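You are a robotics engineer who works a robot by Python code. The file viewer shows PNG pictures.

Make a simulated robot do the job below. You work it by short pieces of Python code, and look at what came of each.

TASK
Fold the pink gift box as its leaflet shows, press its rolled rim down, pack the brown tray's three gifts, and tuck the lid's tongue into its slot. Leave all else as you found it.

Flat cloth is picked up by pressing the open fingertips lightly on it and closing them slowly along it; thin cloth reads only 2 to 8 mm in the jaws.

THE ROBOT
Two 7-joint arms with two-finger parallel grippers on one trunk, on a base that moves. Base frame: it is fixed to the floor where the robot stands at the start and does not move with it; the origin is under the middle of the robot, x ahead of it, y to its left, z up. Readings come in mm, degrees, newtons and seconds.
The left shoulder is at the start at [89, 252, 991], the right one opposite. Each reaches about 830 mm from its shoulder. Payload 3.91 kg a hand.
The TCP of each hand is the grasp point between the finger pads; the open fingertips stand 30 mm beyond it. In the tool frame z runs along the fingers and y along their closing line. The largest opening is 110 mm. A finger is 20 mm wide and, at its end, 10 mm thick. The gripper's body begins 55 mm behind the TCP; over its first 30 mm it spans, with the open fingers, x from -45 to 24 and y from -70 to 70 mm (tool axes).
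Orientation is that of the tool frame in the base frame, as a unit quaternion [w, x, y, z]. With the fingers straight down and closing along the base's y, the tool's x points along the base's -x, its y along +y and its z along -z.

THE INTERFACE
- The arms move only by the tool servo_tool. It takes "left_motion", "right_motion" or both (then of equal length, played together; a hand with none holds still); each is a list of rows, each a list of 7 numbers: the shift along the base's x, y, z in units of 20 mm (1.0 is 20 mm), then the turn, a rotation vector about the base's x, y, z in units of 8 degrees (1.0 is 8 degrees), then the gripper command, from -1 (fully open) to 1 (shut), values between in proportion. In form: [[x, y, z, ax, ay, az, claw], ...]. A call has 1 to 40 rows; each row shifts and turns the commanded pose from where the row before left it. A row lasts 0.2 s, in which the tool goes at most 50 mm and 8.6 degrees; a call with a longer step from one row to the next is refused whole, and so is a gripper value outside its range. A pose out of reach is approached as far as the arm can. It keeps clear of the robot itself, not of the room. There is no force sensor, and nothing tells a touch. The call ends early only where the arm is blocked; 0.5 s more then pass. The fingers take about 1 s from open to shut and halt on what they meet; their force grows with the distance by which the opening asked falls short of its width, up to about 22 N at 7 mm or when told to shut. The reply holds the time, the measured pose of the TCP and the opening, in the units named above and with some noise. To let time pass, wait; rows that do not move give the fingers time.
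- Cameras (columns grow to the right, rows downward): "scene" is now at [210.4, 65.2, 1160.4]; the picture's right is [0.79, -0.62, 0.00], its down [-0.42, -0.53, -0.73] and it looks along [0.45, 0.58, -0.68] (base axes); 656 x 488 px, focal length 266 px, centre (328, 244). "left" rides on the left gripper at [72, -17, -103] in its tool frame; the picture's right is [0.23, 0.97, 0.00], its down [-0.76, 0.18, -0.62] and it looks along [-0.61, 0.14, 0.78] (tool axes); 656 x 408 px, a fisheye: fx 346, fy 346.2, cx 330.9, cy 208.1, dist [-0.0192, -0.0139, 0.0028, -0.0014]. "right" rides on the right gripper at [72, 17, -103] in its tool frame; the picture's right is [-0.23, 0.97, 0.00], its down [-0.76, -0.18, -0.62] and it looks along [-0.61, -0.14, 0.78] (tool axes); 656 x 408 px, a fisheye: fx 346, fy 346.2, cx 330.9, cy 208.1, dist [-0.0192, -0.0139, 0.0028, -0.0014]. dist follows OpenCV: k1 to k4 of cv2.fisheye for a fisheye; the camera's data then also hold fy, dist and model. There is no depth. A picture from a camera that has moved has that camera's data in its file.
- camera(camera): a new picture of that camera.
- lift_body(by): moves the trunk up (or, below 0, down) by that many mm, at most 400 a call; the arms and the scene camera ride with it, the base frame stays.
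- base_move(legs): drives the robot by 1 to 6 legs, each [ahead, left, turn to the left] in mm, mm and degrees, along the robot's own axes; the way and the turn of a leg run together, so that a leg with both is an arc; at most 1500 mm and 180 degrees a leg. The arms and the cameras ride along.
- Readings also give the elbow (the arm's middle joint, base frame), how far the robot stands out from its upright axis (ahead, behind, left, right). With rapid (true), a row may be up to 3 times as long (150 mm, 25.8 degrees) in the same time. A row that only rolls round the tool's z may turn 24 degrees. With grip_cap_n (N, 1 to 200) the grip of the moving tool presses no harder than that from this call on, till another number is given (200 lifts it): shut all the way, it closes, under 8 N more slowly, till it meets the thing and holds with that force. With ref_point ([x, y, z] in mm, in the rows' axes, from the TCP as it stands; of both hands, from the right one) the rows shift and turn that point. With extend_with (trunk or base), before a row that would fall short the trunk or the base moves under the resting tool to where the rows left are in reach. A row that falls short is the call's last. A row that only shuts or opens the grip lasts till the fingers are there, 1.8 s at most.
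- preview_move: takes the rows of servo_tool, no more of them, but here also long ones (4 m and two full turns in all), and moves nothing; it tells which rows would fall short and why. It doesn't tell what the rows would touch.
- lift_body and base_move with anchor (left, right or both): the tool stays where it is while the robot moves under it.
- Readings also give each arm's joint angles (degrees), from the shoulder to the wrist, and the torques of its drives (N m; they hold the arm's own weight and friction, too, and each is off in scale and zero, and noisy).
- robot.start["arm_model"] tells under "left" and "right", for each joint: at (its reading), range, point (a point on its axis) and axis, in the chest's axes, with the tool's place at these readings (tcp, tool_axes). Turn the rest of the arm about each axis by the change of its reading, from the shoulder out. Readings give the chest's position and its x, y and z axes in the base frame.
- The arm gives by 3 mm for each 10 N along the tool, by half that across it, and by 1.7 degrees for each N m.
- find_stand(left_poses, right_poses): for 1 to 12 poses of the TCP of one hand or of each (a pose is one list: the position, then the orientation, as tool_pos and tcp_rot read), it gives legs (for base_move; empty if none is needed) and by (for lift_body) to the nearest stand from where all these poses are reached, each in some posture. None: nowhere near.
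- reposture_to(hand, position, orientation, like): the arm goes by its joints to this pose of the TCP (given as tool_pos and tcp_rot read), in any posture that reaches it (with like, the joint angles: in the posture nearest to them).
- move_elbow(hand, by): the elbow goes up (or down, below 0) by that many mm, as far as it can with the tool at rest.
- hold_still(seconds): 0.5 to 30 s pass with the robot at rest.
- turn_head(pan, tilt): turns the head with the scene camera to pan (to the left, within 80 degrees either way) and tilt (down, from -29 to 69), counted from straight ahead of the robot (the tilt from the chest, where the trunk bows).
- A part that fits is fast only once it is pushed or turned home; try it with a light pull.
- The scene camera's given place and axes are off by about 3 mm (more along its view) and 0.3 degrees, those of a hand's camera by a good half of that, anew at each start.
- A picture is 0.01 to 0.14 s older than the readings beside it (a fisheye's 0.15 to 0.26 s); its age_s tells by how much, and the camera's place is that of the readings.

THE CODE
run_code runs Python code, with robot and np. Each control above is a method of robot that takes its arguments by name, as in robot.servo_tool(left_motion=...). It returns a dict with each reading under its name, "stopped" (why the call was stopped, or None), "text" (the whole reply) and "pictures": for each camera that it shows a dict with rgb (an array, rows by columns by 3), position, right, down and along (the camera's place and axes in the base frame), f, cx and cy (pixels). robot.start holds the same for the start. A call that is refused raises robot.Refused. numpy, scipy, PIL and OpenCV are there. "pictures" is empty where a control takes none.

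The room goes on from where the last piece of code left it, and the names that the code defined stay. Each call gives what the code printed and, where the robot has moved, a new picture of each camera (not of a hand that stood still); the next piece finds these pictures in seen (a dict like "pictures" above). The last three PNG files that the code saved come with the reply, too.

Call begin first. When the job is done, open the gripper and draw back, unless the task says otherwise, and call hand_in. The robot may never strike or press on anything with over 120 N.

Request:
begin()

```text
The code runs in /workdir/runs/start0.
clock: 0.0
left_tool_pos: [345.7, 484.9, 1040.9]
left_tcp_rot: [0.0, 0.0, 1.0, 0.0]
left_opening: 109.9
left_joint angles: [59.3, 117.7, -0.4, 108.9, 123.0, -103.2, 16.9]
left_joint torques: [4.53, 12.5, 7.01, -3.2, 0.0, -0.11, 0.01]
left_elbow: [56.1, 548.1, 1147.2]
right_tool_pos: [495.9, 57.3, 1039.0]
right_tcp_rot: [-0.001, 0.0, 1.0, 0.001]
right_opening: 109.9
right_joint angles: [142.5, -3.4, -67.8, 68.4, -81.6, 115.2, -103.1]
right_joint torques: [16.44, 2.67, 6.46, -0.22, 0.08, 0.08, 0.01]
right_elbow: [402.4, -203.9, 1096.4]
trunk travel left (down, up): [-250.0, 264.0]
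robot x, y, heading: [0.1, 4.9, 0.2]
stands out: [540.0, 321.0, 621.0, 312.0]
chest position: [73.1, -1.0, 1003.4]
chest axes: [[0.8068, 0.0, -0.5908], [0.0, 1.0, 0.0], [0.5908, 0.0, 0.8068]]
head pan, tilt: [51.8, 42.9]
at 0 s; pictures: scene, right, left
```

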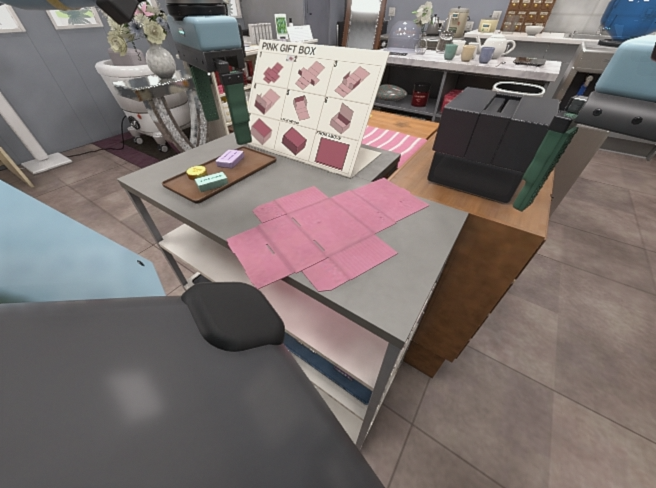

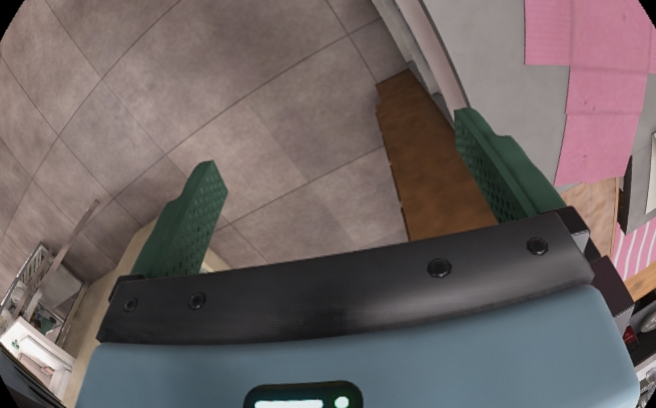

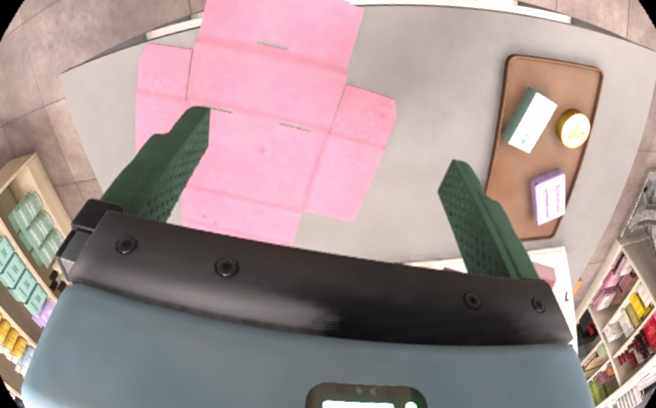

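```python
import numpy as np, cv2, json
from PIL import Image
s=robot.start
print(s.keys())
print(s['text'])
for k,v in s['pictures'].items():
    print(k,{a:(b if a!='rgb' else b.shape) for a,b in v.items()})
print(s['arm_model'])
im=s['pictures']['scene']['rgb']
Image.fromarray(im[30:190,235:400]).resize((165*6,160*6),Image.LANCZOS).save('a.png')
Image.fromarray(im[130:310,150:470]).resize((320*4,180*4),Image.LANCZOS).save('b.png')
```

```text
dict_keys(['stopped', 'text', 'clock', 'left_tool_pos', 'left_tcp_rot', 'left_opening', 'left_joint angles', 'left_joint torques', 'left_elbow', 'right_tool_pos', 'right_tcp_rot', 'right_opening', 'right_joint angles', 'right_joint torques', 'right_elbow', 'trunk travel left (down, up)', 'robot x, y, heading', 'stands out', 'chest position', 'chest axes', 'head pan, tilt', 'pictures', 'arm_model'])
clock: 0.0
left_tool_pos: [345.7, 484.9, 1040.9]
left_tcp_rot: [0.0, 0.0, 1.0, 0.0]
left_opening: 109.9
left_joint angles: [59.3, 117.7, -0.4, 108.9, 123.0, -103.2, 16.9]
left_joint torques: [4.53, 12.5, 7.01, -3.2, 0.0, -0.11, 0.01]
left_elbow: [56.1, 548.1, 1147.2]
right_tool_pos: [495.9, 57.3, 1039.0]
right_tcp_rot: [-0.001, 0.0, 1.0, 0.001]
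right_opening: 109.9
right_joint angles: [142.5, -3.4, -67.8, 68.4, -81.6, 115.2, -103.1]
right_joint torques: [16.44, 2.67, 6.46, -0.22, 0.08, 0.08, 0.01]
right_elbow: [402.4, -203.9, 1096.4]
trunk travel left (down, up): [-250.0, 264.0]
robot x, y, heading: [0.1, 4.9, 0.2]
stands out: [540.0, 321.0, 621.0, 312.0]
chest position: [73.1, -1.0, 1003.4]
chest axes: [[0.8068, 0.0, -0.5908], [0.0, 1.0, 0.0], [0.5908, 0.0, 0.8068]]
head pan, tilt: [51.8, 42.9]
scene {'position': array([ 210.4,   65.2, 1160.4]), 'right': array([ 0.7861, -0.6181,  0.    ]), 'down': array([-0.4204, -0.5347, -0.7331]), 'along': array([ 0.4531,  0.5763, -0.6801]), 'f': 266.5, 'cx': 328.0, 'cy': 244.0, 'age_s': 0.119, 'rgb': (488, 656, 3)}
right {'position': array([ 423.4,   73.8, 1142.5]), 'right': array([ 2.275e-01,  9.738e-01, -6.000e-04]), 'down': array([ 0.7614, -0.1775,  0.6235]), 'along': array([ 0.607 , -0.1423, -0.7818]), 'f': 346.0, 'cx': 330.9, 'cy': 208.1, 'fy': 346.2, 'dist': array([-0.0192, -0.0139,  0.0028, -0.0014]), 'model': 'fisheye', 'age_s': 0.168, 'rgb': (408, 656, 3)}
left {'position': array([ 273.7,  468.3, 1145.4]), 'right': array([-2.266e-01,  9.740e-01,  3.000e-04]), 'down': array([0.7612, 0.1768, 0.6241]), 'along': array([ 0.6078,  0.1416, -0.7814]), 'f': 346.0, 'cx': 330.9, 'cy': 208.1, 'fy': 346.2, 'dist': array([-0.0192, -0.0139,  0.0028, -0.0014]), 'model': 'fisheye', 'age_s': 0.231, 'rgb': (408, 656, 3)}
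{'left': {'at': [59.3, 117.72, -0.37, 108.87, 122.97, -103.15, 16.93], 'range': [[-66.0, 170.0], [-23.0, 147.0], [-147.0, 147.0], [2.0, 144.0], [-164.0, 164.0], [-115.0, 115.0], [-172.0, 172.0]], 'point': [[20.0, 182.0, 0.0], [20.0, 252.0, 0.0], [-19.9, 340.4, 23.7], [-97.6, 546.7, 104.7], [-43.3, 544.0, 192.0], [85.6, 484.8, 345.3], [118.1, 484.8, 300.9]], 'axis': [[0.0, -1.0, 0.0], [0.5106, 0.0, 0.8598], [0.3999, -0.8852, -0.2375], [0.7578, 0.4651, -0.4576], [-0.6172, 0.2835, -0.734], [-0.2348, -0.9567, -0.172], [-0.5908, -0.0001, 0.8068]], 'slides': [False, False, False, False, False, False, False], 'tcp': [197.9, 484.8, 192.0], 'tool_axes': [[-0.8068, 0.0, -0.5908], [-0.0001, 1.0, 0.0], [0.5908, 0.0001, -0.8068]]}, 'right': {'at': [142.52, -3.44, -67.85, 68.4, -81.58, 115.16, -103.08], 'range': [[-66.0, 170.0], [-23.0, 147.0], [-147.0, 147.0], [2.0, 144.0], [-164.0, 164.0], [-115.0, 115.0], [-172.0, 172.0]], 'point': [[20.0, -182.0, 0.0], [20.0, -252.0, 0.0], [80.6, -246.0, 79.1], [212.2, -204.3, 269.2], [224.3, -126.2, 334.8], [206.4, 58.0, 431.8], [238.9, 58.0, 387.4]], 'axis': [[0.0, -1.0, 0.0], [0.7935, 0.0, -0.6085], [0.6074, 0.0599, 0.7921], [-0.7212, -0.3764, 0.5815], [-0.086, 0.8816, 0.464], [-0.7855, 0.2265, -0.5759], [0.5912, -0.0001, -0.8065]], 'slides': [False, False, False, False, False, False, False], 'tcp': [318.7, 57.9, 278.5], 'tool_axes': [[-0.8065, 0.0002, -0.5912], [0.0003, 1.0, 0.0], [0.5912, -0.0001, -0.8065]]}}
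at 0 s; pictures: a.png, b.png
```

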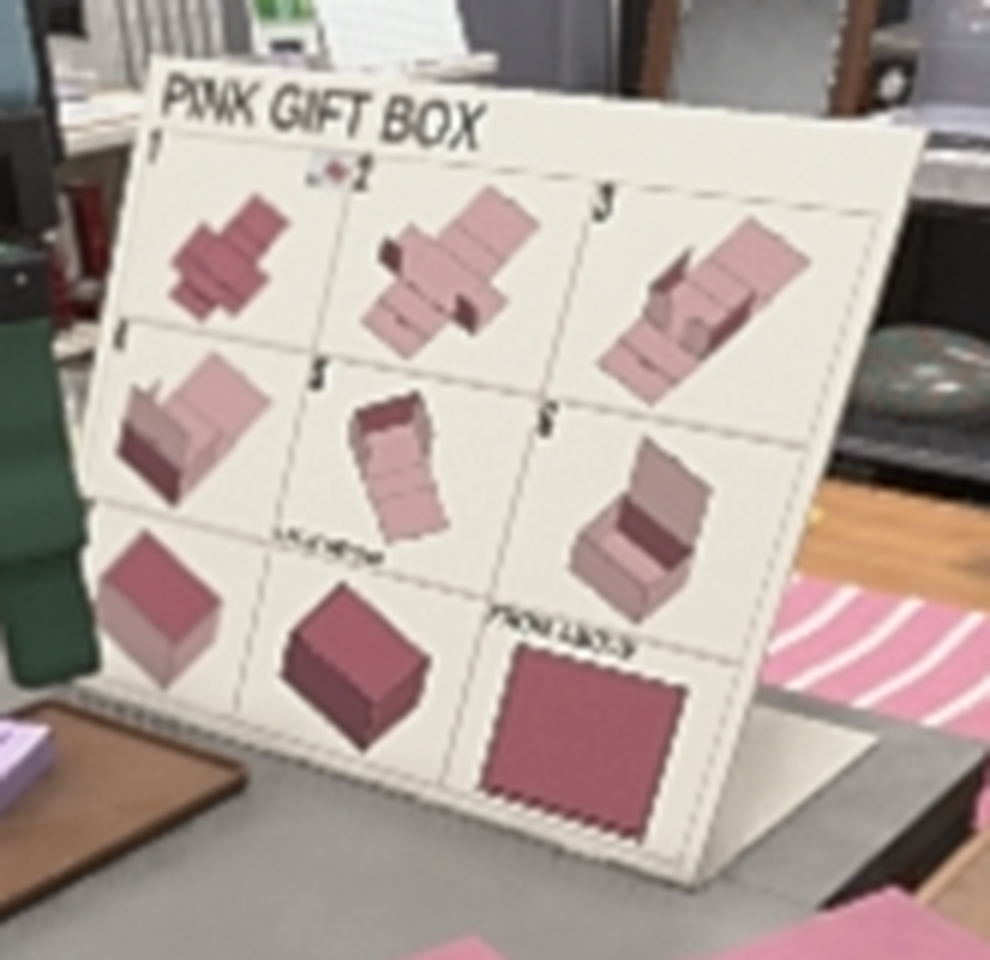

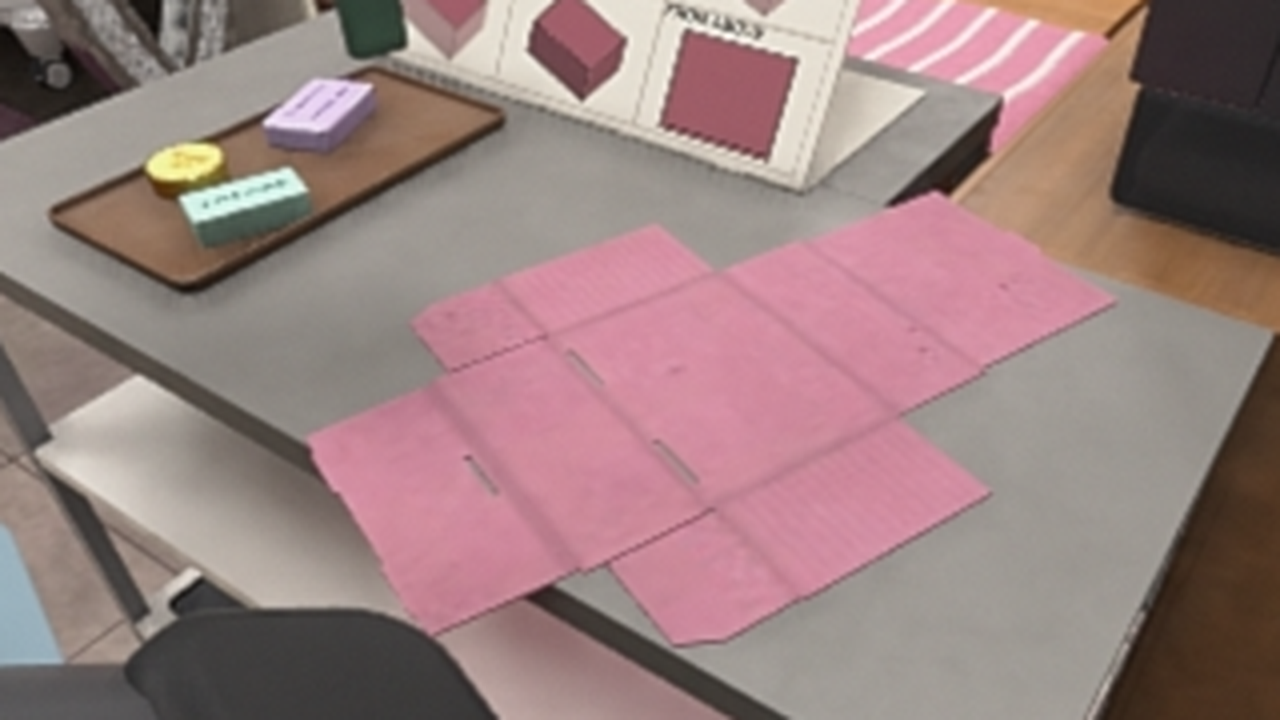

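```python
from scipy.spatial.transform import Rotation as R
np.set_printoptions(precision=1,suppress=True,linewidth=160)
def ray(c,u,v):
    if c.get('model')=='fisheye':
        x=(u-c['cx'])/c['f']; y=(v-c['cy'])/c['fy']
        td=np.hypot(x,y); k=c['dist']; t=td
        for _ in range(30):
            f=t*(1+k[0]*t**2+k[1]*t**4+k[2]*t**6+k[3]*t**8)-td
            df=1+3*k[0]*t**2+5*k[1]*t**4+7*k[2]*t**6+9*k[3]*t**8
            t-=f/df
        s_=np.sin(t)/td if td>1e-9 else 1
        d=np.array([x*s_,y*s_,np.cos(t)])
    else:
        d=np.array([(u-c['cx'])/c['f'],(v-c['cy'])/c['f'],1.0])
    w=d[0]*np.array(c['right'])+d[1]*np.array(c['down'])+d[2]*np.array(c['along'])
    return np.array(c['position'],float),w/np.linalg.norm(w)
def proj(c,P):
    P=np.asarray(P,float); d=P-np.array(c['position'])
    x=d@np.array(c['right']); y=d@np.array(c['down']); z=d@np.array(c['along'])
    if c.get('model')=='fisheye':
        r=np.hypot(x,y); t=np.arctan2(r,z); k=c['dist']
        td=t*(1+k[0]*t**2+k[1]*t**4+k[2]*t**6+k[3]*t**8)
        s_=td/np.maximum(r,1e-9)
        return np.stack([c['cx']+c['f']*x*s_,c['cy']+c['fy']*y*s_],-1)
    return np.stack([c['cx']+c['f']*x/z,c['cy']+c['f']*y/z],-1)
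def onz(c,u,v,z):
    o,d=ray(c,u,v); return o+d*(z-o[2])/d[2]
def tri(*obs):
    A=np.zeros((3,3));b=np.zeros(3);rs=[]
    for c,u,v in obs:
        o,d=ray(c,u,v);M=np.eye(3)-np.outer(d,d);A+=M;b+=M@o;rs.append((o,M))
    p=np.linalg.solve(A,b)
    return p,[round(float(np.linalg.norm(M@(p-o))),1) for o,M in rs]
S0=s['pictures']['scene'];L0=s['pictures']['left'];R0=s['pictures']['right']
# slot centre in rim, two floor slots, ear corners, tray corner
print(tri((S0,150+482/4,130+476/4),(L0,272,45)))
print(tri((S0,150+585/4,130+368/4),(L0,295,127)))
print(tri((S0,150+657/4,130+226/4),(L0,353,221)))
print(tri((S0,150+412/4,130+324/4),(L0,386,95)))
print(tri((S0,150+185/4,130+288/4),(L0,508,56)))
print(tri((S0,150+990/4,130+492/4),(R0,525,65)))
print(tri((S0,403,342),(L0,60,73)))
```

```text
(array([353.1, 427.1, 801.5]), [0.1, 0.1])
(array([438.9, 466.8, 802.1]), [0.4, 0.4])
(array([557.2, 564.2, 800.3]), [0.3, 0.3])
(array([378.4, 550.4, 810.1]), [0.7, 0.7])
(array([292.4, 664. , 810.4]), [0.9, 0.9])
(array([543. , 269.4, 795.8]), [1.0, 1.0])
(array([409.4, 144.2, 795.7]), [0.5, 0.5])
at 0 s; pictures: none, as the robot has not moved
```

```python
def ortho(c,z,xr,yr,sc=1.5,grid=50,fn=None):
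    # picture: up=+x, left=+y
    H=int((xr[1]-xr[0])*sc);W=int((yr[1]-yr[0])*sc)
    xs=xr[1]-(np.arange(H)+.5)/sc; ys=yr[1]-(np.arange(W)+.5)/sc
    X,Y=np.meshgrid(xs,ys,indexing='ij')
    P=np.stack([X,Y,np.full_like(X,z)],-1)
    uv=proj(c,P).astype(np.float32)
    bad=((P-c['position'])@c['along'])<1
    uv[bad]=-10
    im=cv2.remap(c['rgb'],uv[...,0],uv[...,1],cv2.INTER_CUBIC)
    if grid:
        for x in np.arange(np.ceil(xr[0]/grid)*grid,xr[1],grid):
            r=int((xr[1]-x)*sc); cv2.line(im,(0,r),(12,r),(255,255,0),1); cv2.putText(im,str(int(x)),(14,r+4),0,0.4,(255,255,0),1)
            for y in np.arange(np.ceil(yr[0]/grid)*grid,yr[1],grid):
                cv2.drawMarker(im,(int((yr[1]-y)*sc),r),(0,0,255),cv2.MARKER_CROSS,5,1)
        for y in np.arange(np.ceil(yr[0]/grid)*grid,yr[1],grid):
            q=int((yr[1]-y)*sc); cv2.line(im,(q,0),(q,12),(255,255,0),1); cv2.putText(im,str(int(y)),(q-12,24),0,0.4,(255,255,0),1)
    if fn: Image.fromarray(im).save(fn)
    return im
ortho(S0,800,(150,950),(50,1050),1.1,fn='a.png')
ortho(L0,800,(150,950),(50,1050),1.1,fn='b.png')
print(onz(S0,350,177,800),onz(S0,247,145,800))
```

```text
[663.8 544.7 800. ] [537.7 916.2 800. ]
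at 0 s; pictures: a.png, b.png
```

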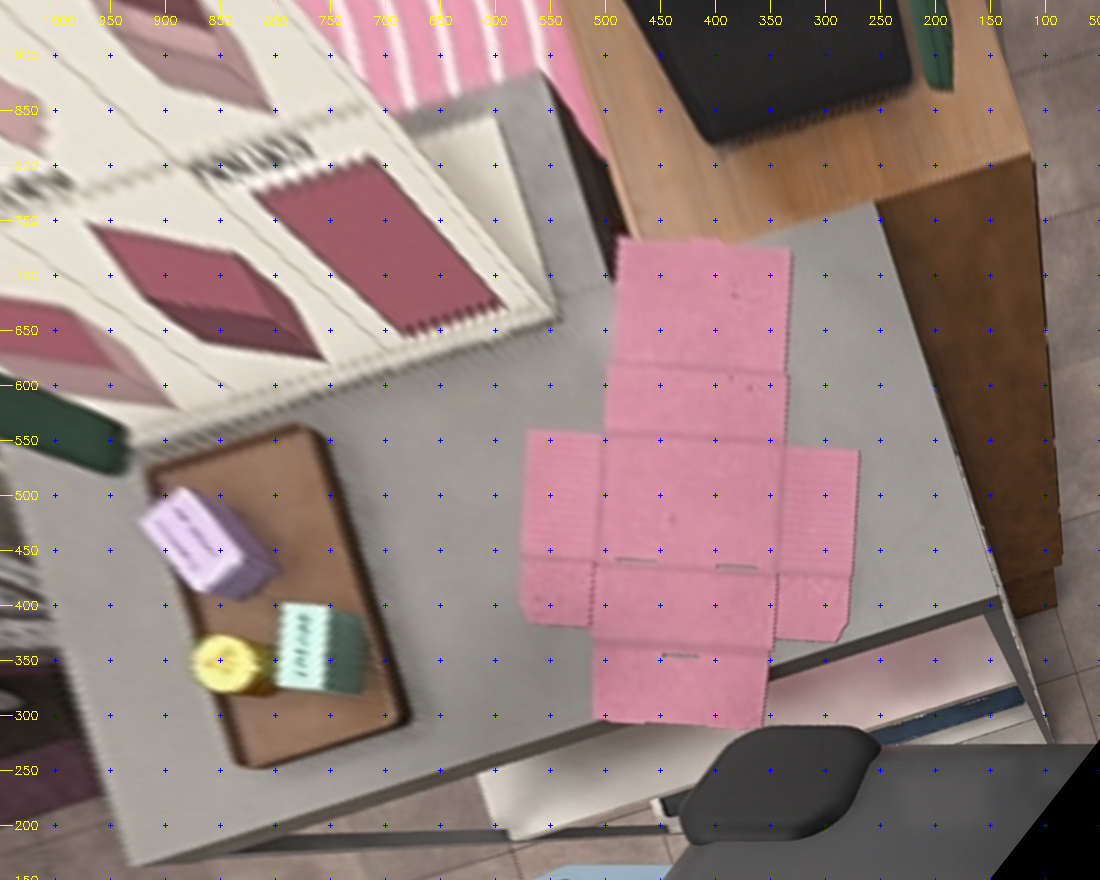

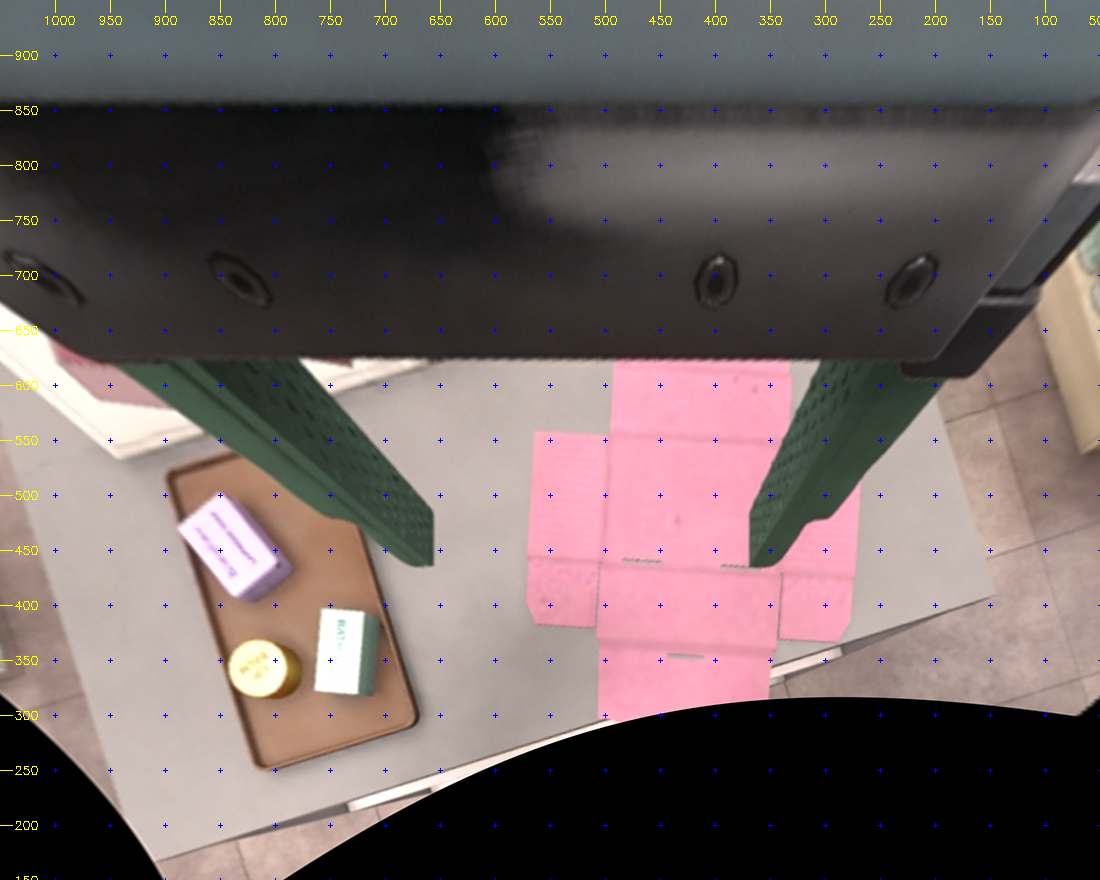

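```python
ST={'r':robot.start}
GR={'left':-1.0,'right':-1.0}
def q2R(q): return R.from_quat([q[1],q[2],q[3],q[0]])
def R2q(r):
    q=r.as_quat(); return [float(q[3]),float(q[0]),float(q[1]),float(q[2])]
def pose(h): 
    r=ST['r']; return np.array(r[h+'_tool_pos'],float), q2R(r[h+'_tcp_rot'])
CMD={h:pose(h) for h in ('left','right')}
def upd(r,resync=False):
    ST['r']=r
    if r.get('stopped'): print('STOPPED:',r['stopped'])
    if resync or r.get('stopped'):
        for h in CMD: CMD[h]=pose(h)
    return r
def frame(z,y=None,x=None):
    z=np.array(z,float);z/=np.linalg.norm(z)
    if y is not None:
        y=np.array(y,float);y-=z*(y@z);y/=np.linalg.norm(y);x=np.cross(y,z)
    else:
        x=np.array(x,float);x-=z*(x@z);x/=np.linalg.norm(x);y=np.cross(z,x)
    return R.from_matrix(np.stack([x,y,z],1))
DOWN=frame([0,0,-1],y=[0,1,0])
def Rz(a): return R.from_euler('z',a,degrees=True)
def Ry(a): return R.from_euler('y',a,degrees=True)
def Rx(a): return R.from_euler('x',a,degrees=True)
def g_of(op): return float(np.clip(1-2*op/110.0,-1,1))
def interp(p0,r0,p1,r1,n):
    rv=(r1*r0.inv()).as_rotvec()
    return [(p0+(p1-p0)*(i/n),R.from_rotvec(rv*i/n)*r0) for i in range(1,n+1)]
def nsteps(p0,r0,p1,r1,v,w):
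    return max(1,int(np.ceil(np.linalg.norm(p1-p0)/v)),int(np.ceil(np.degrees((r1*r0.inv()).magnitude())/w)))
def torows(h,path,grips):
    p,r=CMD[h];rows=[]
    for (p1,r1),g in zip(path,grips):
        rows.append([float(a) for a in list((p1-p)/20)+list(np.degrees((r1*r.inv()).as_rotvec())/8)+[g]]);p,r=p1,r1
    return rows
def play(paths,grips=None,**kw):
    # paths: {hand:[(p,R),...]}
    n=max(len(v) for v in paths.values()); grips=grips or {}
    for h in paths:
        paths[h]=list(paths[h])+[paths[h][-1]]*(n-len(paths[h]))
    G={}
    for h in paths:
        g=grips.get(h,GR[h]); G[h]=[g]*n if np.isscalar(g) else list(g)+[g[-1]]*(n-len(g))
    for i in range(0,n,40):
        args={h+'_motion':torows(h,paths[h][i:i+40],G[h][i:i+40]) for h in paths}
        r=robot.servo_tool(**args,**kw)
        for h in paths:
            CMD[h]=paths[h][i:i+40][-1]; GR[h]=G[h][i:i+40][-1]
        upd(r)
        if r.get('stopped'): print(r['text']); return r
    return r
def mkpath(h,wps,v=30,w=7):
    p,r=CMD[h];path=[]
    for wp in wps:
        p1=p if wp[0] is None else np.array(wp[0],float); r1=r if (len(wp)<2 or wp[1] is None) else wp[1]
        vv=wp[2] if len(wp)>2 else v
        path+=interp(p,r,p1,r1,nsteps(p,r,p1,r1,vv,w));p,r=p1,r1
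    return path
def stat(h):
    p,r=pose(h);pc,rc=CMD[h]
    print(h,'p',p,'err',p-pc,'rerr',np.degrees((r*rc.inv()).as_rotvec()),'open',ST['r'][h+'_opening'],'j',np.array(ST['r'][h+'_joint angles']))
def go(h,p=None,r=None,op=None,v=30,w=7,quiet=False,**kw):
    res=play({h:mkpath(h,[(p,r)],v,w)},{h:g_of(op)} if op is not None else None,**kw)
    if not quiet: stat(h)
    return res
def gow(h,wps,op=None,v=30,w=7,quiet=False,**kw):
    res=play({h:mkpath(h,wps,v,w)},{h:g_of(op)} if op is not None else None,**kw)
    if not quiet: stat(h)
    return res
def prev(h,wps):
    path=[];p,r=CMD[h]
    path=mkpath(h,wps,45,8)
    if len(path)>40: path=mkpath(h,wps,150,25)
    t=robot.preview_move(**{h+'_motion':torows(h,path,[GR[h]]*len(path))})
    print(t['text'][:700]); return t
def cam(n): return robot.camera(camera=n)['pictures'][n]
def save(im,fn,sc=2,box=None,rot=False):
    if isinstance(im,dict): im=im['rgb']
    if box: im=im[box[1]:box[3],box[0]:box[2]]
    if rot: im=im[::-1,::-1]
    Image.fromarray(np.ascontiguousarray(im)).resize((int(im.shape[1]*sc),int(im.shape[0]*sc)),Image.LANCZOS).save(fn)
t=prev('left',[((430,680,1040),Rz(12)*Ry(-40)*DOWN)])
print((Ry(-40)*DOWN).as_matrix().round(2).tolist())
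```

```text
every row is in reach
[[-0.77, 0.0, 0.64], [0.0, 1.0, 0.0], [-0.64, 0.0, -0.77]]
at 0 s; pictures: scene
```

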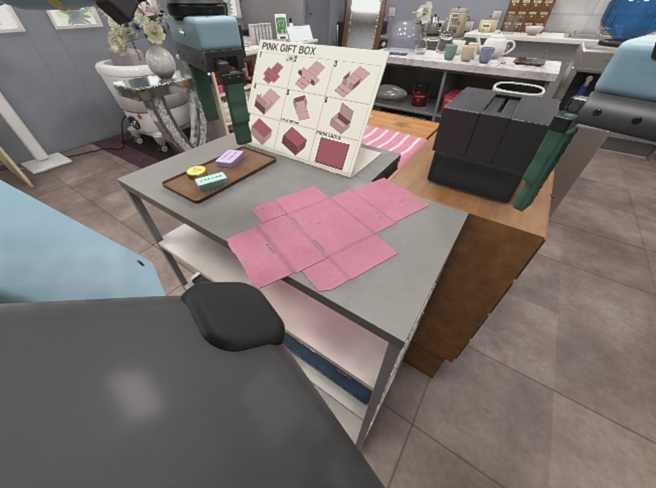

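```python
go('left',(450,690,1060),Rz(12)*Ry(-40)*DOWN)
L1=cam('left'); save(L1,'a.png',2,rot=True)
```

```text
left p [ 452.2  690.4 1060.7] err [2.2 0.4 0.7] rerr [-0.1  0.   0. ] open 109.9 j [ 70.8 104.4 -11.4  81.   99.7 -75.3  -0.7]
at 2 s; pictures: scene, left, a.png
```

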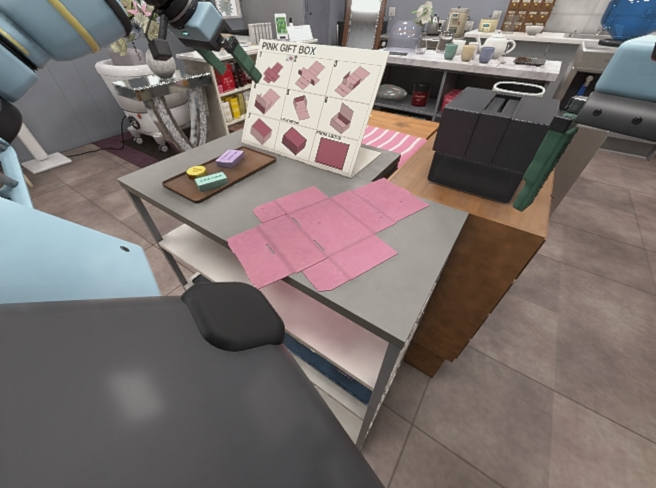

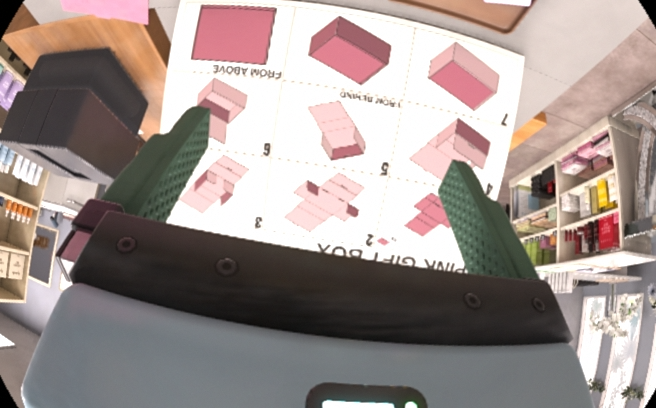

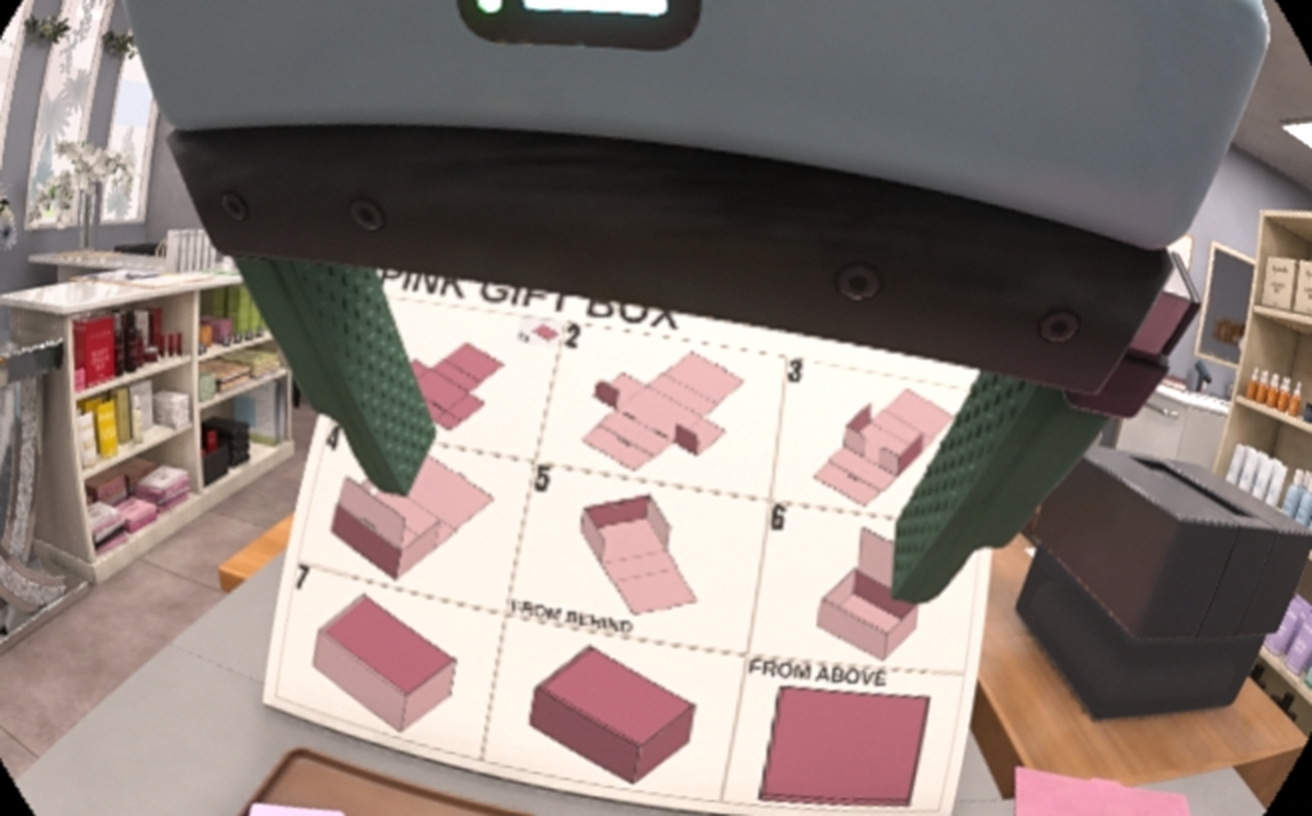

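```python
def unrot(u,v,sc=2): return 656-u/sc,408-v/sc
p1=tri((S0,235+360/6,30+172/6),(L1,*unrot(571,335)))  # digit 2
p2=tri((S0,235+603/6,30+200/6),(L1,*unrot(795,371)))  # digit 3
p3=tri((S0,235+546/6,30+418/6),(L1,*unrot(778,518)))  # digit 6
p4=tri((S0,235+640/6,30+838/6),(L1,*unrot(910,805)))
p5=tri((S0,235+120/6,30+338/6),(L1,*unrot(333,437)))
for p in (p1,p2,p3,p4,p5): print(p)
P=np.array([p[0] for p in (p1,p2,p3,p4,p5)]);c0=P.mean(0);n=np.linalg.svd(P-c0)[2][2];print(c0,n*100)
```

```text
(array([ 697.4,  835.1, 1035.7]), [3.2, 3.2])
(array([ 740.9,  708. , 1035.7]), [3.1, 3.1])
(array([699.6, 695. , 958.7]), [3.2, 3.2])
(array([657.6, 569.9, 817.7]), [4.4, 4.4])
(array([617.2, 950. , 958.6]), [3.8, 3.8])
[682.6 751.6 961.3] [-83.2 -27.   48.5]
at 2 s; pictures: none, as the robot has not moved
```

```python
n_=n/np.linalg.norm(n); 
if n_[0]>0: n_=-n_
def onplane(c,u,v,p0,nn):
    o,d=ray(c,u,v); return o+d*((p0-o)@nn)/(d@nn)
CAMT={'left':np.array([72,-17,-103.]),'right':np.array([72,17,-103.])}
rv=Rz(10)*Ry(-39)*DOWN
views=[]
for (u,v) in [(430,470),(660,530)]:
    T=onplane(L1,*unrot(u,v),c0,n_)
    camp=T+n_*230
    tcp=camp-rv.apply(CAMT['left'])
    tips=[tcp+rv.apply([0,yy,30]) for yy in(-65,65)]
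    print(T,tcp,[(t-c0)@n_ for t in tips]); views.append(tcp)
    prev('left',[(tcp,rv)])
```

```text
[636.1 884.5 955.6] [ 560.7  860.1 1032.3] [np.float64(86.72182391140858), np.float64(70.93329976526901)]
left hand would fall short: row 4, 5 (row 4: the arm is stretched; short by 32.0 mm and 0.0 degrees; no clear posture reaches the last pose from here; it does with the base 141.0 mm ahead and 141.0 to the left; with extend_with the robot looks for a place from which the rows are in reach)
[673.5 753.7 947. ] [ 598.2  729.3 1023.7] [np.float64(86.72182391140855), np.float64(70.933299765269)]
every row is in reach
at 2 s; pictures: scene
```

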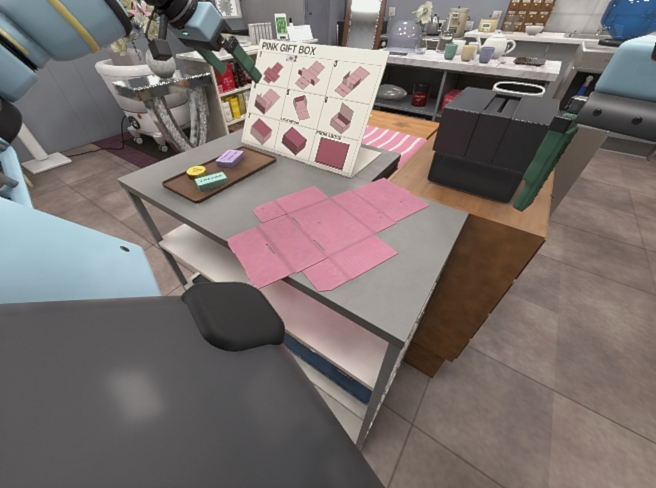

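```python
go('left',(590,725,1030),rv)
robot.hold_still(seconds=0.5)
L2=cam('left'); save(L2,'a.png',3,box=(150,0,520,260),rot=True)
go('left',(545,800,1030),Rz(22)*Ry(-39)*DOWN)
robot.hold_still(seconds=0.5)
L3=cam('left'); save(L3,'b.png',3,box=(150,0,520,260),rot=True)
```

```text
left p [ 589.3  724.1 1032.2] err [-0.7 -0.9  2.2] rerr [-0.   0.1 -0. ] open 109.9 j [ -2.8 121.1  28.8  40.  130.4 -62.8 -22.6]
left p [ 545.3  800.7 1031.4] err [0.3 0.7 1.4] rerr [-0.2  0.1  0. ] open 109.9 j [-10.1 121.5  30.5  22.3 132.1 -66.3 -24.3]
at 6 s; pictures: scene, left, a.png, b.png
```

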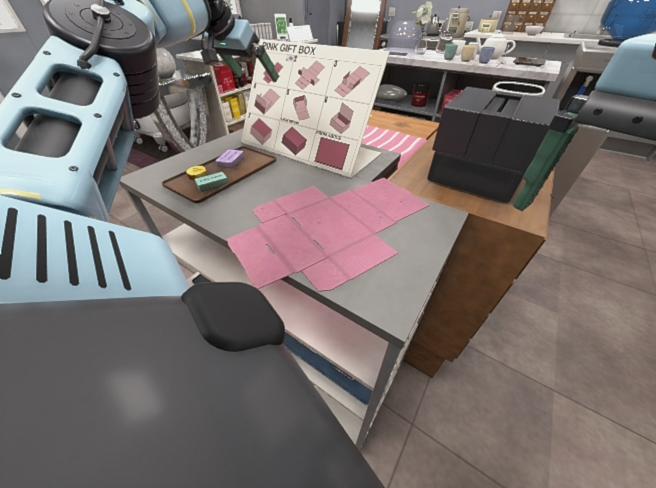

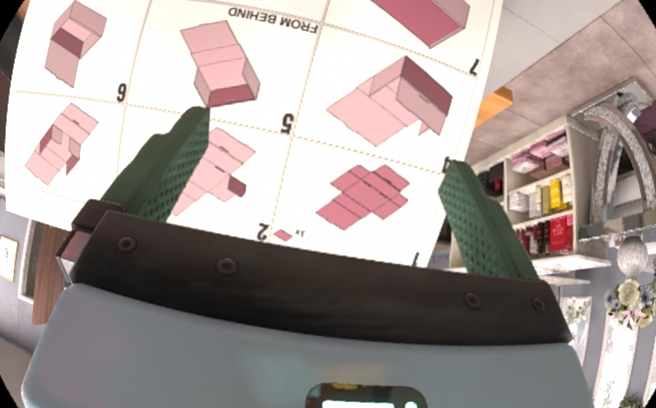

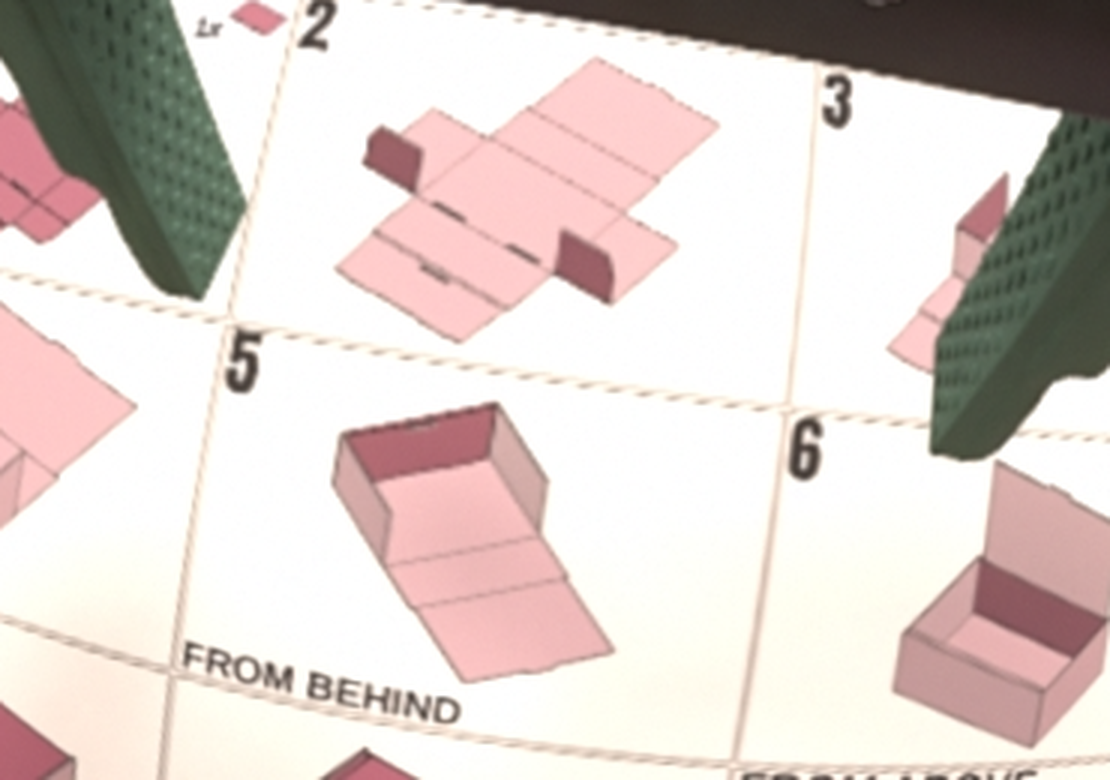

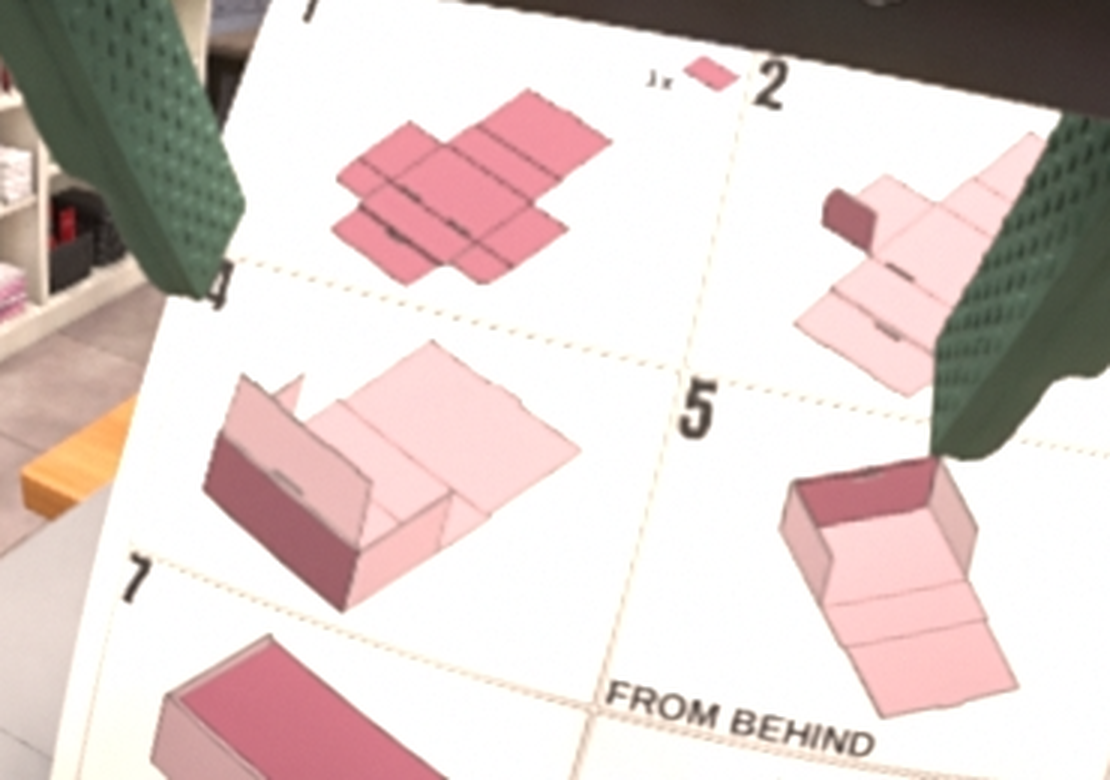

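```python
go('left',(380,640,1060),Rz(10)*Ry(-20)*DOWN)
go('left',(200,600,1060),Rz(10)*Ry(35)*DOWN)
print(ST['r']['text'])
r=upd(robot.turn_head(pan=80,tilt=20))
```

```text
left p [ 380.4  638.7 1060.5] err [ 0.4 -1.3  0.5] rerr [0.2 0.  0.3] open 109.9 j [ 74.7 106.4  -9.6  87.8 101.7 -99.8   4.1]
left p [ 199.8  600.8 1059.9] err [-0.2  0.8 -0.1] rerr [-0.3  0.  -0. ] open 109.9 j [  53.7  142.   -35.6   93.4  129.5 -115.6  -16.8]
clock: 10.2
left_tool_pos: [199.8, 600.8, 1059.9]
left_tcp_rot: [-0.3, -0.082, 0.95, -0.029]
left_opening: 109.9
left_joint angles: [53.7, 142.0, -35.6, 93.4, 129.5, -115.6, -16.8]
left_joint torques: [3.22, 13.14, 5.78, -4.81, -0.18, -0.71, 0.05]
left_elbow: [36.8, 470.2, 1240.0]
right_tool_pos: [496.0, 57.5, 1039.0]
right_tcp_rot: [-0.001, 0.0, 1.0, 0.001]
right_opening: 109.9
right_joint angles: [142.6, -3.5, -67.8, 68.3, -81.5, 115.2, -103.1]
right_joint torques: [16.51, 2.68, 6.75, -0.04, 0.06, 0.11, 0.03]
right_elbow: [404.6, -204.7, 1093.9]
left joints allow a turn about the tool's z of: [150.0, -190.0]
trunk travel left (down, up): [-250.0, 264.0]
robot x, y, heading: [0.1, 4.9, 0.2]
stands out: [540.0, 321.0, 677.0, 312.0]
chest position: [73.2, 0.2, 1002.5]
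chest axes: [[0.8064, -0.0001, -0.5913], [0.0, 1.0, -0.0002], [0.5913, 0.0001, 0.8064]]
head pan, tilt: [51.8, 42.9]
at 11 s; pictures: scene, left
```

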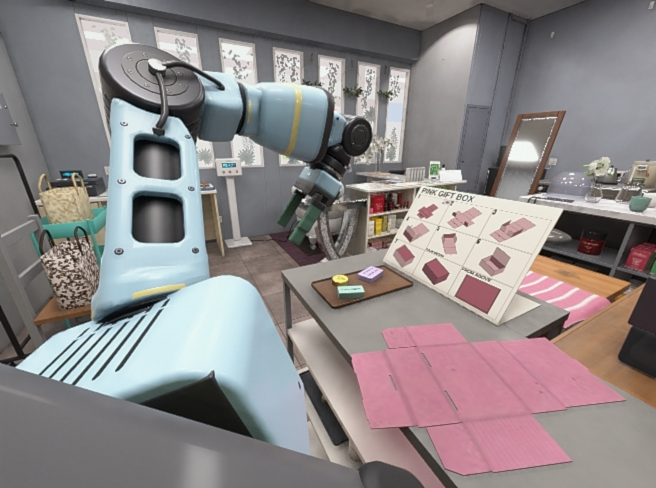

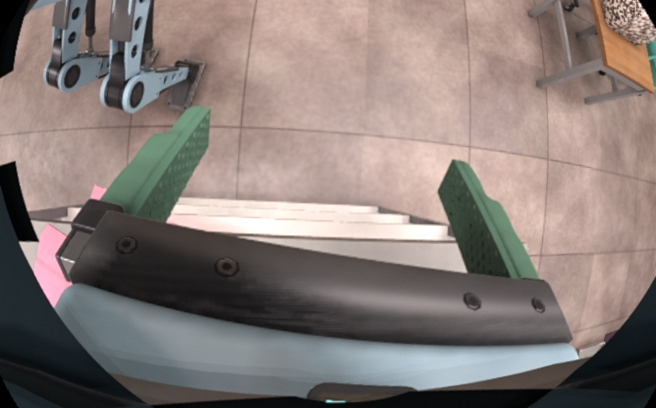

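```python
L4=cam('left')
for z in (300,400,500,600): print(z,onz(L4,122,112,z),onz(L4,68,92,z))
print('foot',onz(L4,190,108,0),onz(L4,205,65,0))
print('stool',onz(L4,540,85,0),onz(L4,532,15,0))
t=robot.find_stand(left_poses=[[420,520,830]+R2q(DOWN),[420,760,830]+R2q(DOWN),[600,450,900]+R2q(DOWN)],right_poses=[[420,350,830]+R2q(DOWN),[330,430,830]+R2q(DOWN),[600,400,900]+R2q(DOWN)])
print(t['text'])
```

```text
300 [177.9  69.  300. ] [ 174.2 -166.5  300. ]
400 [180.8 127.1 400. ] [177.4 -81.9 400. ]
500 [183.6 185.2 500. ] [180.7   2.7 500. ]
600 [186.4 243.2 600. ] [183.9  87.4 600. ]
foot [ 75.4 160.5   0. ] [-90.9 146.1   0. ]
stool [-623.  1454.8    0. ] [-982.4 1343.2    0. ]
legs: [[0.0, 375.0, 0.0]]
by: 100.0
at 11 s; pictures: scene
```

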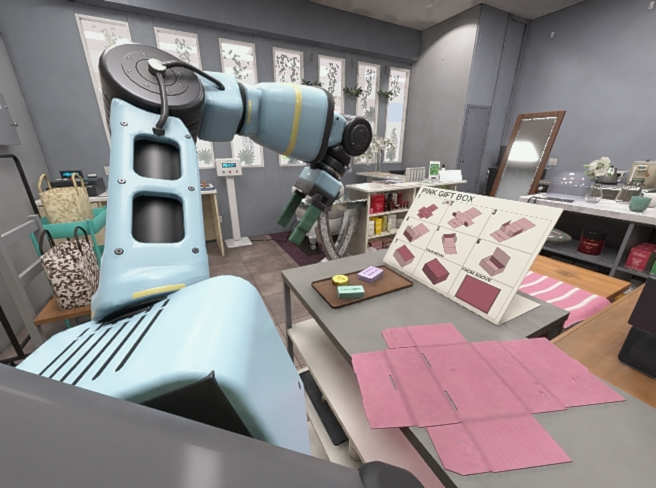

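```python
go('left',(330,450,1060),DOWN)
r=upd(robot.base_move(legs=[[-55,250,0],[0,0,17.2]]),True)
print(r['text'])
r=upd(robot.turn_head(pan=0,tilt=25),True)
print(r['text'])
```

```text
left p [ 329.8  451.7 1061.5] err [-0.2  1.7  1.5] rerr [0. 0. 0.] open 109.9 j [ 59.6 131.6  -4.5 112.4 134.2 -94.8  13.9]
clock: 17.1
left_tool_pos: [129.3, 780.1, 1060.7]
left_tcp_rot: [0.0, -0.149, 0.989, -0.002]
left_opening: 109.9
left_joint angles: [59.7, 131.5, -4.6, 112.4, 134.2, -94.8, 13.8]
left_joint torques: [3.21, 10.92, 6.35, -4.58, -0.01, -0.19, 0.02]
left_elbow: [-172.3, 745.6, 1203.9]
right_tool_pos: [402.7, 453.5, 1040.0]
right_tcp_rot: [-0.001, -0.148, 0.989, 0.0]
right_opening: 109.9
right_joint angles: [142.6, -3.5, -67.8, 68.3, -81.6, 115.2, -103.1]
right_joint torques: [15.87, 2.9, 7.0, 0.3, 0.06, 0.01, 0.04]
right_elbow: [390.5, 174.2, 1096.0]
trunk travel left (down, up): [-249.0, 265.0]
robot x, y, heading: [-53.9, 252.2, 16.9]
stands out: [540.0, 321.0, 578.0, 312.0]
chest position: [15.4, 273.6, 1002.9]
chest axes: [[0.771, 0.2361, -0.5914], [-0.2927, 0.9562, 0.0002], [0.5655, 0.1729, 0.8064]]
head pan, tilt: [80.0, 20.0]
clock: 19.1
left_tool_pos: [128.8, 780.5, 1060.7]
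left_tcp_rot: [0.0, -0.149, 0.989, -0.001]
left_opening: 109.9
left_joint angles: [59.7, 131.6, -4.6, 112.4, 134.2, -94.8, 13.8]
left_joint torques: [3.6, 10.42, 6.21, -4.49, 0.01, -0.1, -0.01]
left_elbow: [-172.3, 745.6, 1203.9]
right_tool_pos: [402.2, 453.9, 1040.1]
right_tcp_rot: [-0.001, -0.148, 0.989, 0.0]
right_opening: 109.9
right_joint angles: [142.6, -3.5, -67.8, 68.3, -81.6, 115.2, -103.1]
right_joint torques: [16.42, 2.71, 6.58, -0.2, 0.07, 0.12, 0.0]
right_elbow: [390.5, 174.2, 1096.0]
trunk travel left (down, up): [-249.0, 265.0]
robot x, y, heading: [-54.0, 252.2, 16.9]
stands out: [540.0, 321.0, 578.0, 312.0]
chest position: [15.2, 273.9, 1002.9]
chest axes: [[0.7711, 0.2364, -0.5912], [-0.2931, 0.9561, 0.0], [0.5653, 0.1733, 0.8065]]
head pan, tilt: [-0.1, 24.9]
at 19 s; pictures: scene, right, left
```

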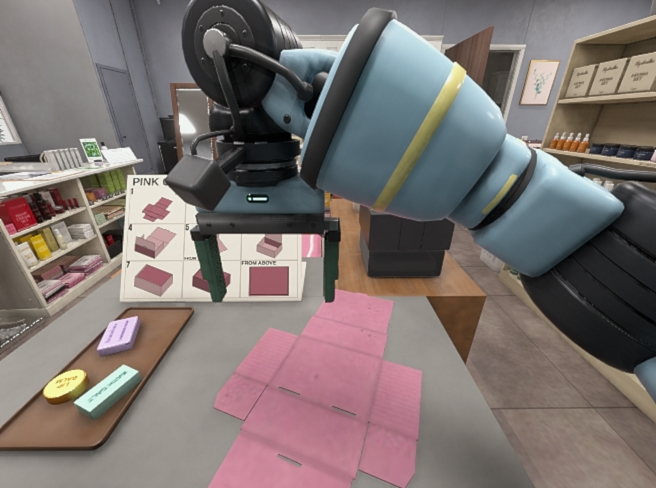

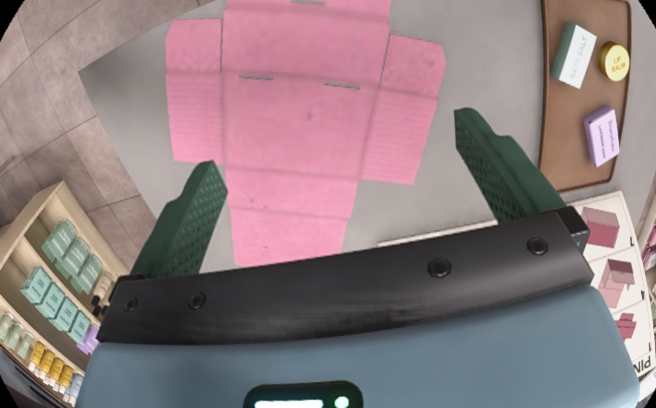

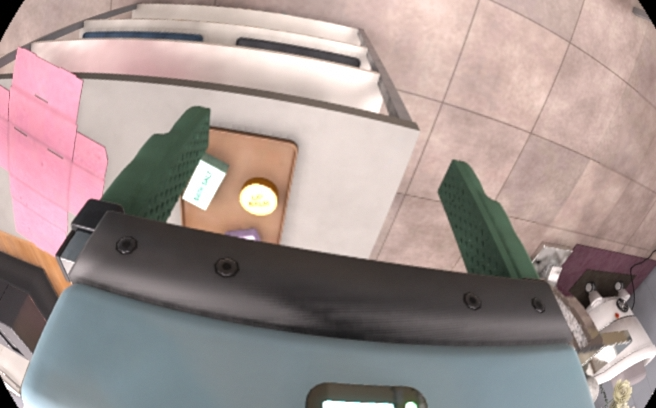

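```python
TA=17.4; RT=Rz(TA); OT=RT.apply([433,253,0])+np.array([0,0,800.])
def toT(p): return RT.inv().apply(np.asarray(p,float)-OT)
def toB(p): return RT.apply(np.asarray(p,float))+OT
def pose(h):
    r=ST['r']; return toT(r[h+'_tool_pos']), RT.inv()*q2R(r[h+'_tcp_rot'])
def torows(h,path,grips):
    p,r=CMD[h];rows=[]
    for (p1,r1),g in zip(path,grips):
        rows.append([float(a) for a in list(RT.apply(p1-p)/20)+list(RT.apply(np.degrees((r1*r.inv()).as_rotvec()))/8)+[g]]);p,r=p1,r1
    return rows
def cT(c):
    c=dict(c); c['position']=toT(c['position'])
    for k in('right','down','along'): c[k]=RT.inv().apply(np.array(c[k],float))
    return c
def cam(n): return cT(robot.camera(camera=n)['pictures'][n])
for h in CMD: CMD[h]=pose(h)
print(CMD['left'][0],CMD['right'][0])
r=upd(robot.turn_head(pan=0,tilt=50),True)
go('right',(60,-230,200),DOWN)
S1=cam('scene'); print(S1['position'],S1['along']*100)
ortho(S1,0,(-100,450),(-280,600),1.4,fn='a.png');
```

```text
[-76.7 453.3 260.7] [ 86.5  59.9 240.1]
right p [  60.2 -232.   197.7] err [ 0.2 -2.  -2.3] rerr [ 0.1 -0.1  0.3] open 109.9 j [ 147.7   48.2  -82.7  107.2  -68.6  107.2 -117.3]
[-173.3    2.8  351.7] [ 64.4  -0.5 -76.5]
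at 23 s; pictures: scene, right, a.png
```

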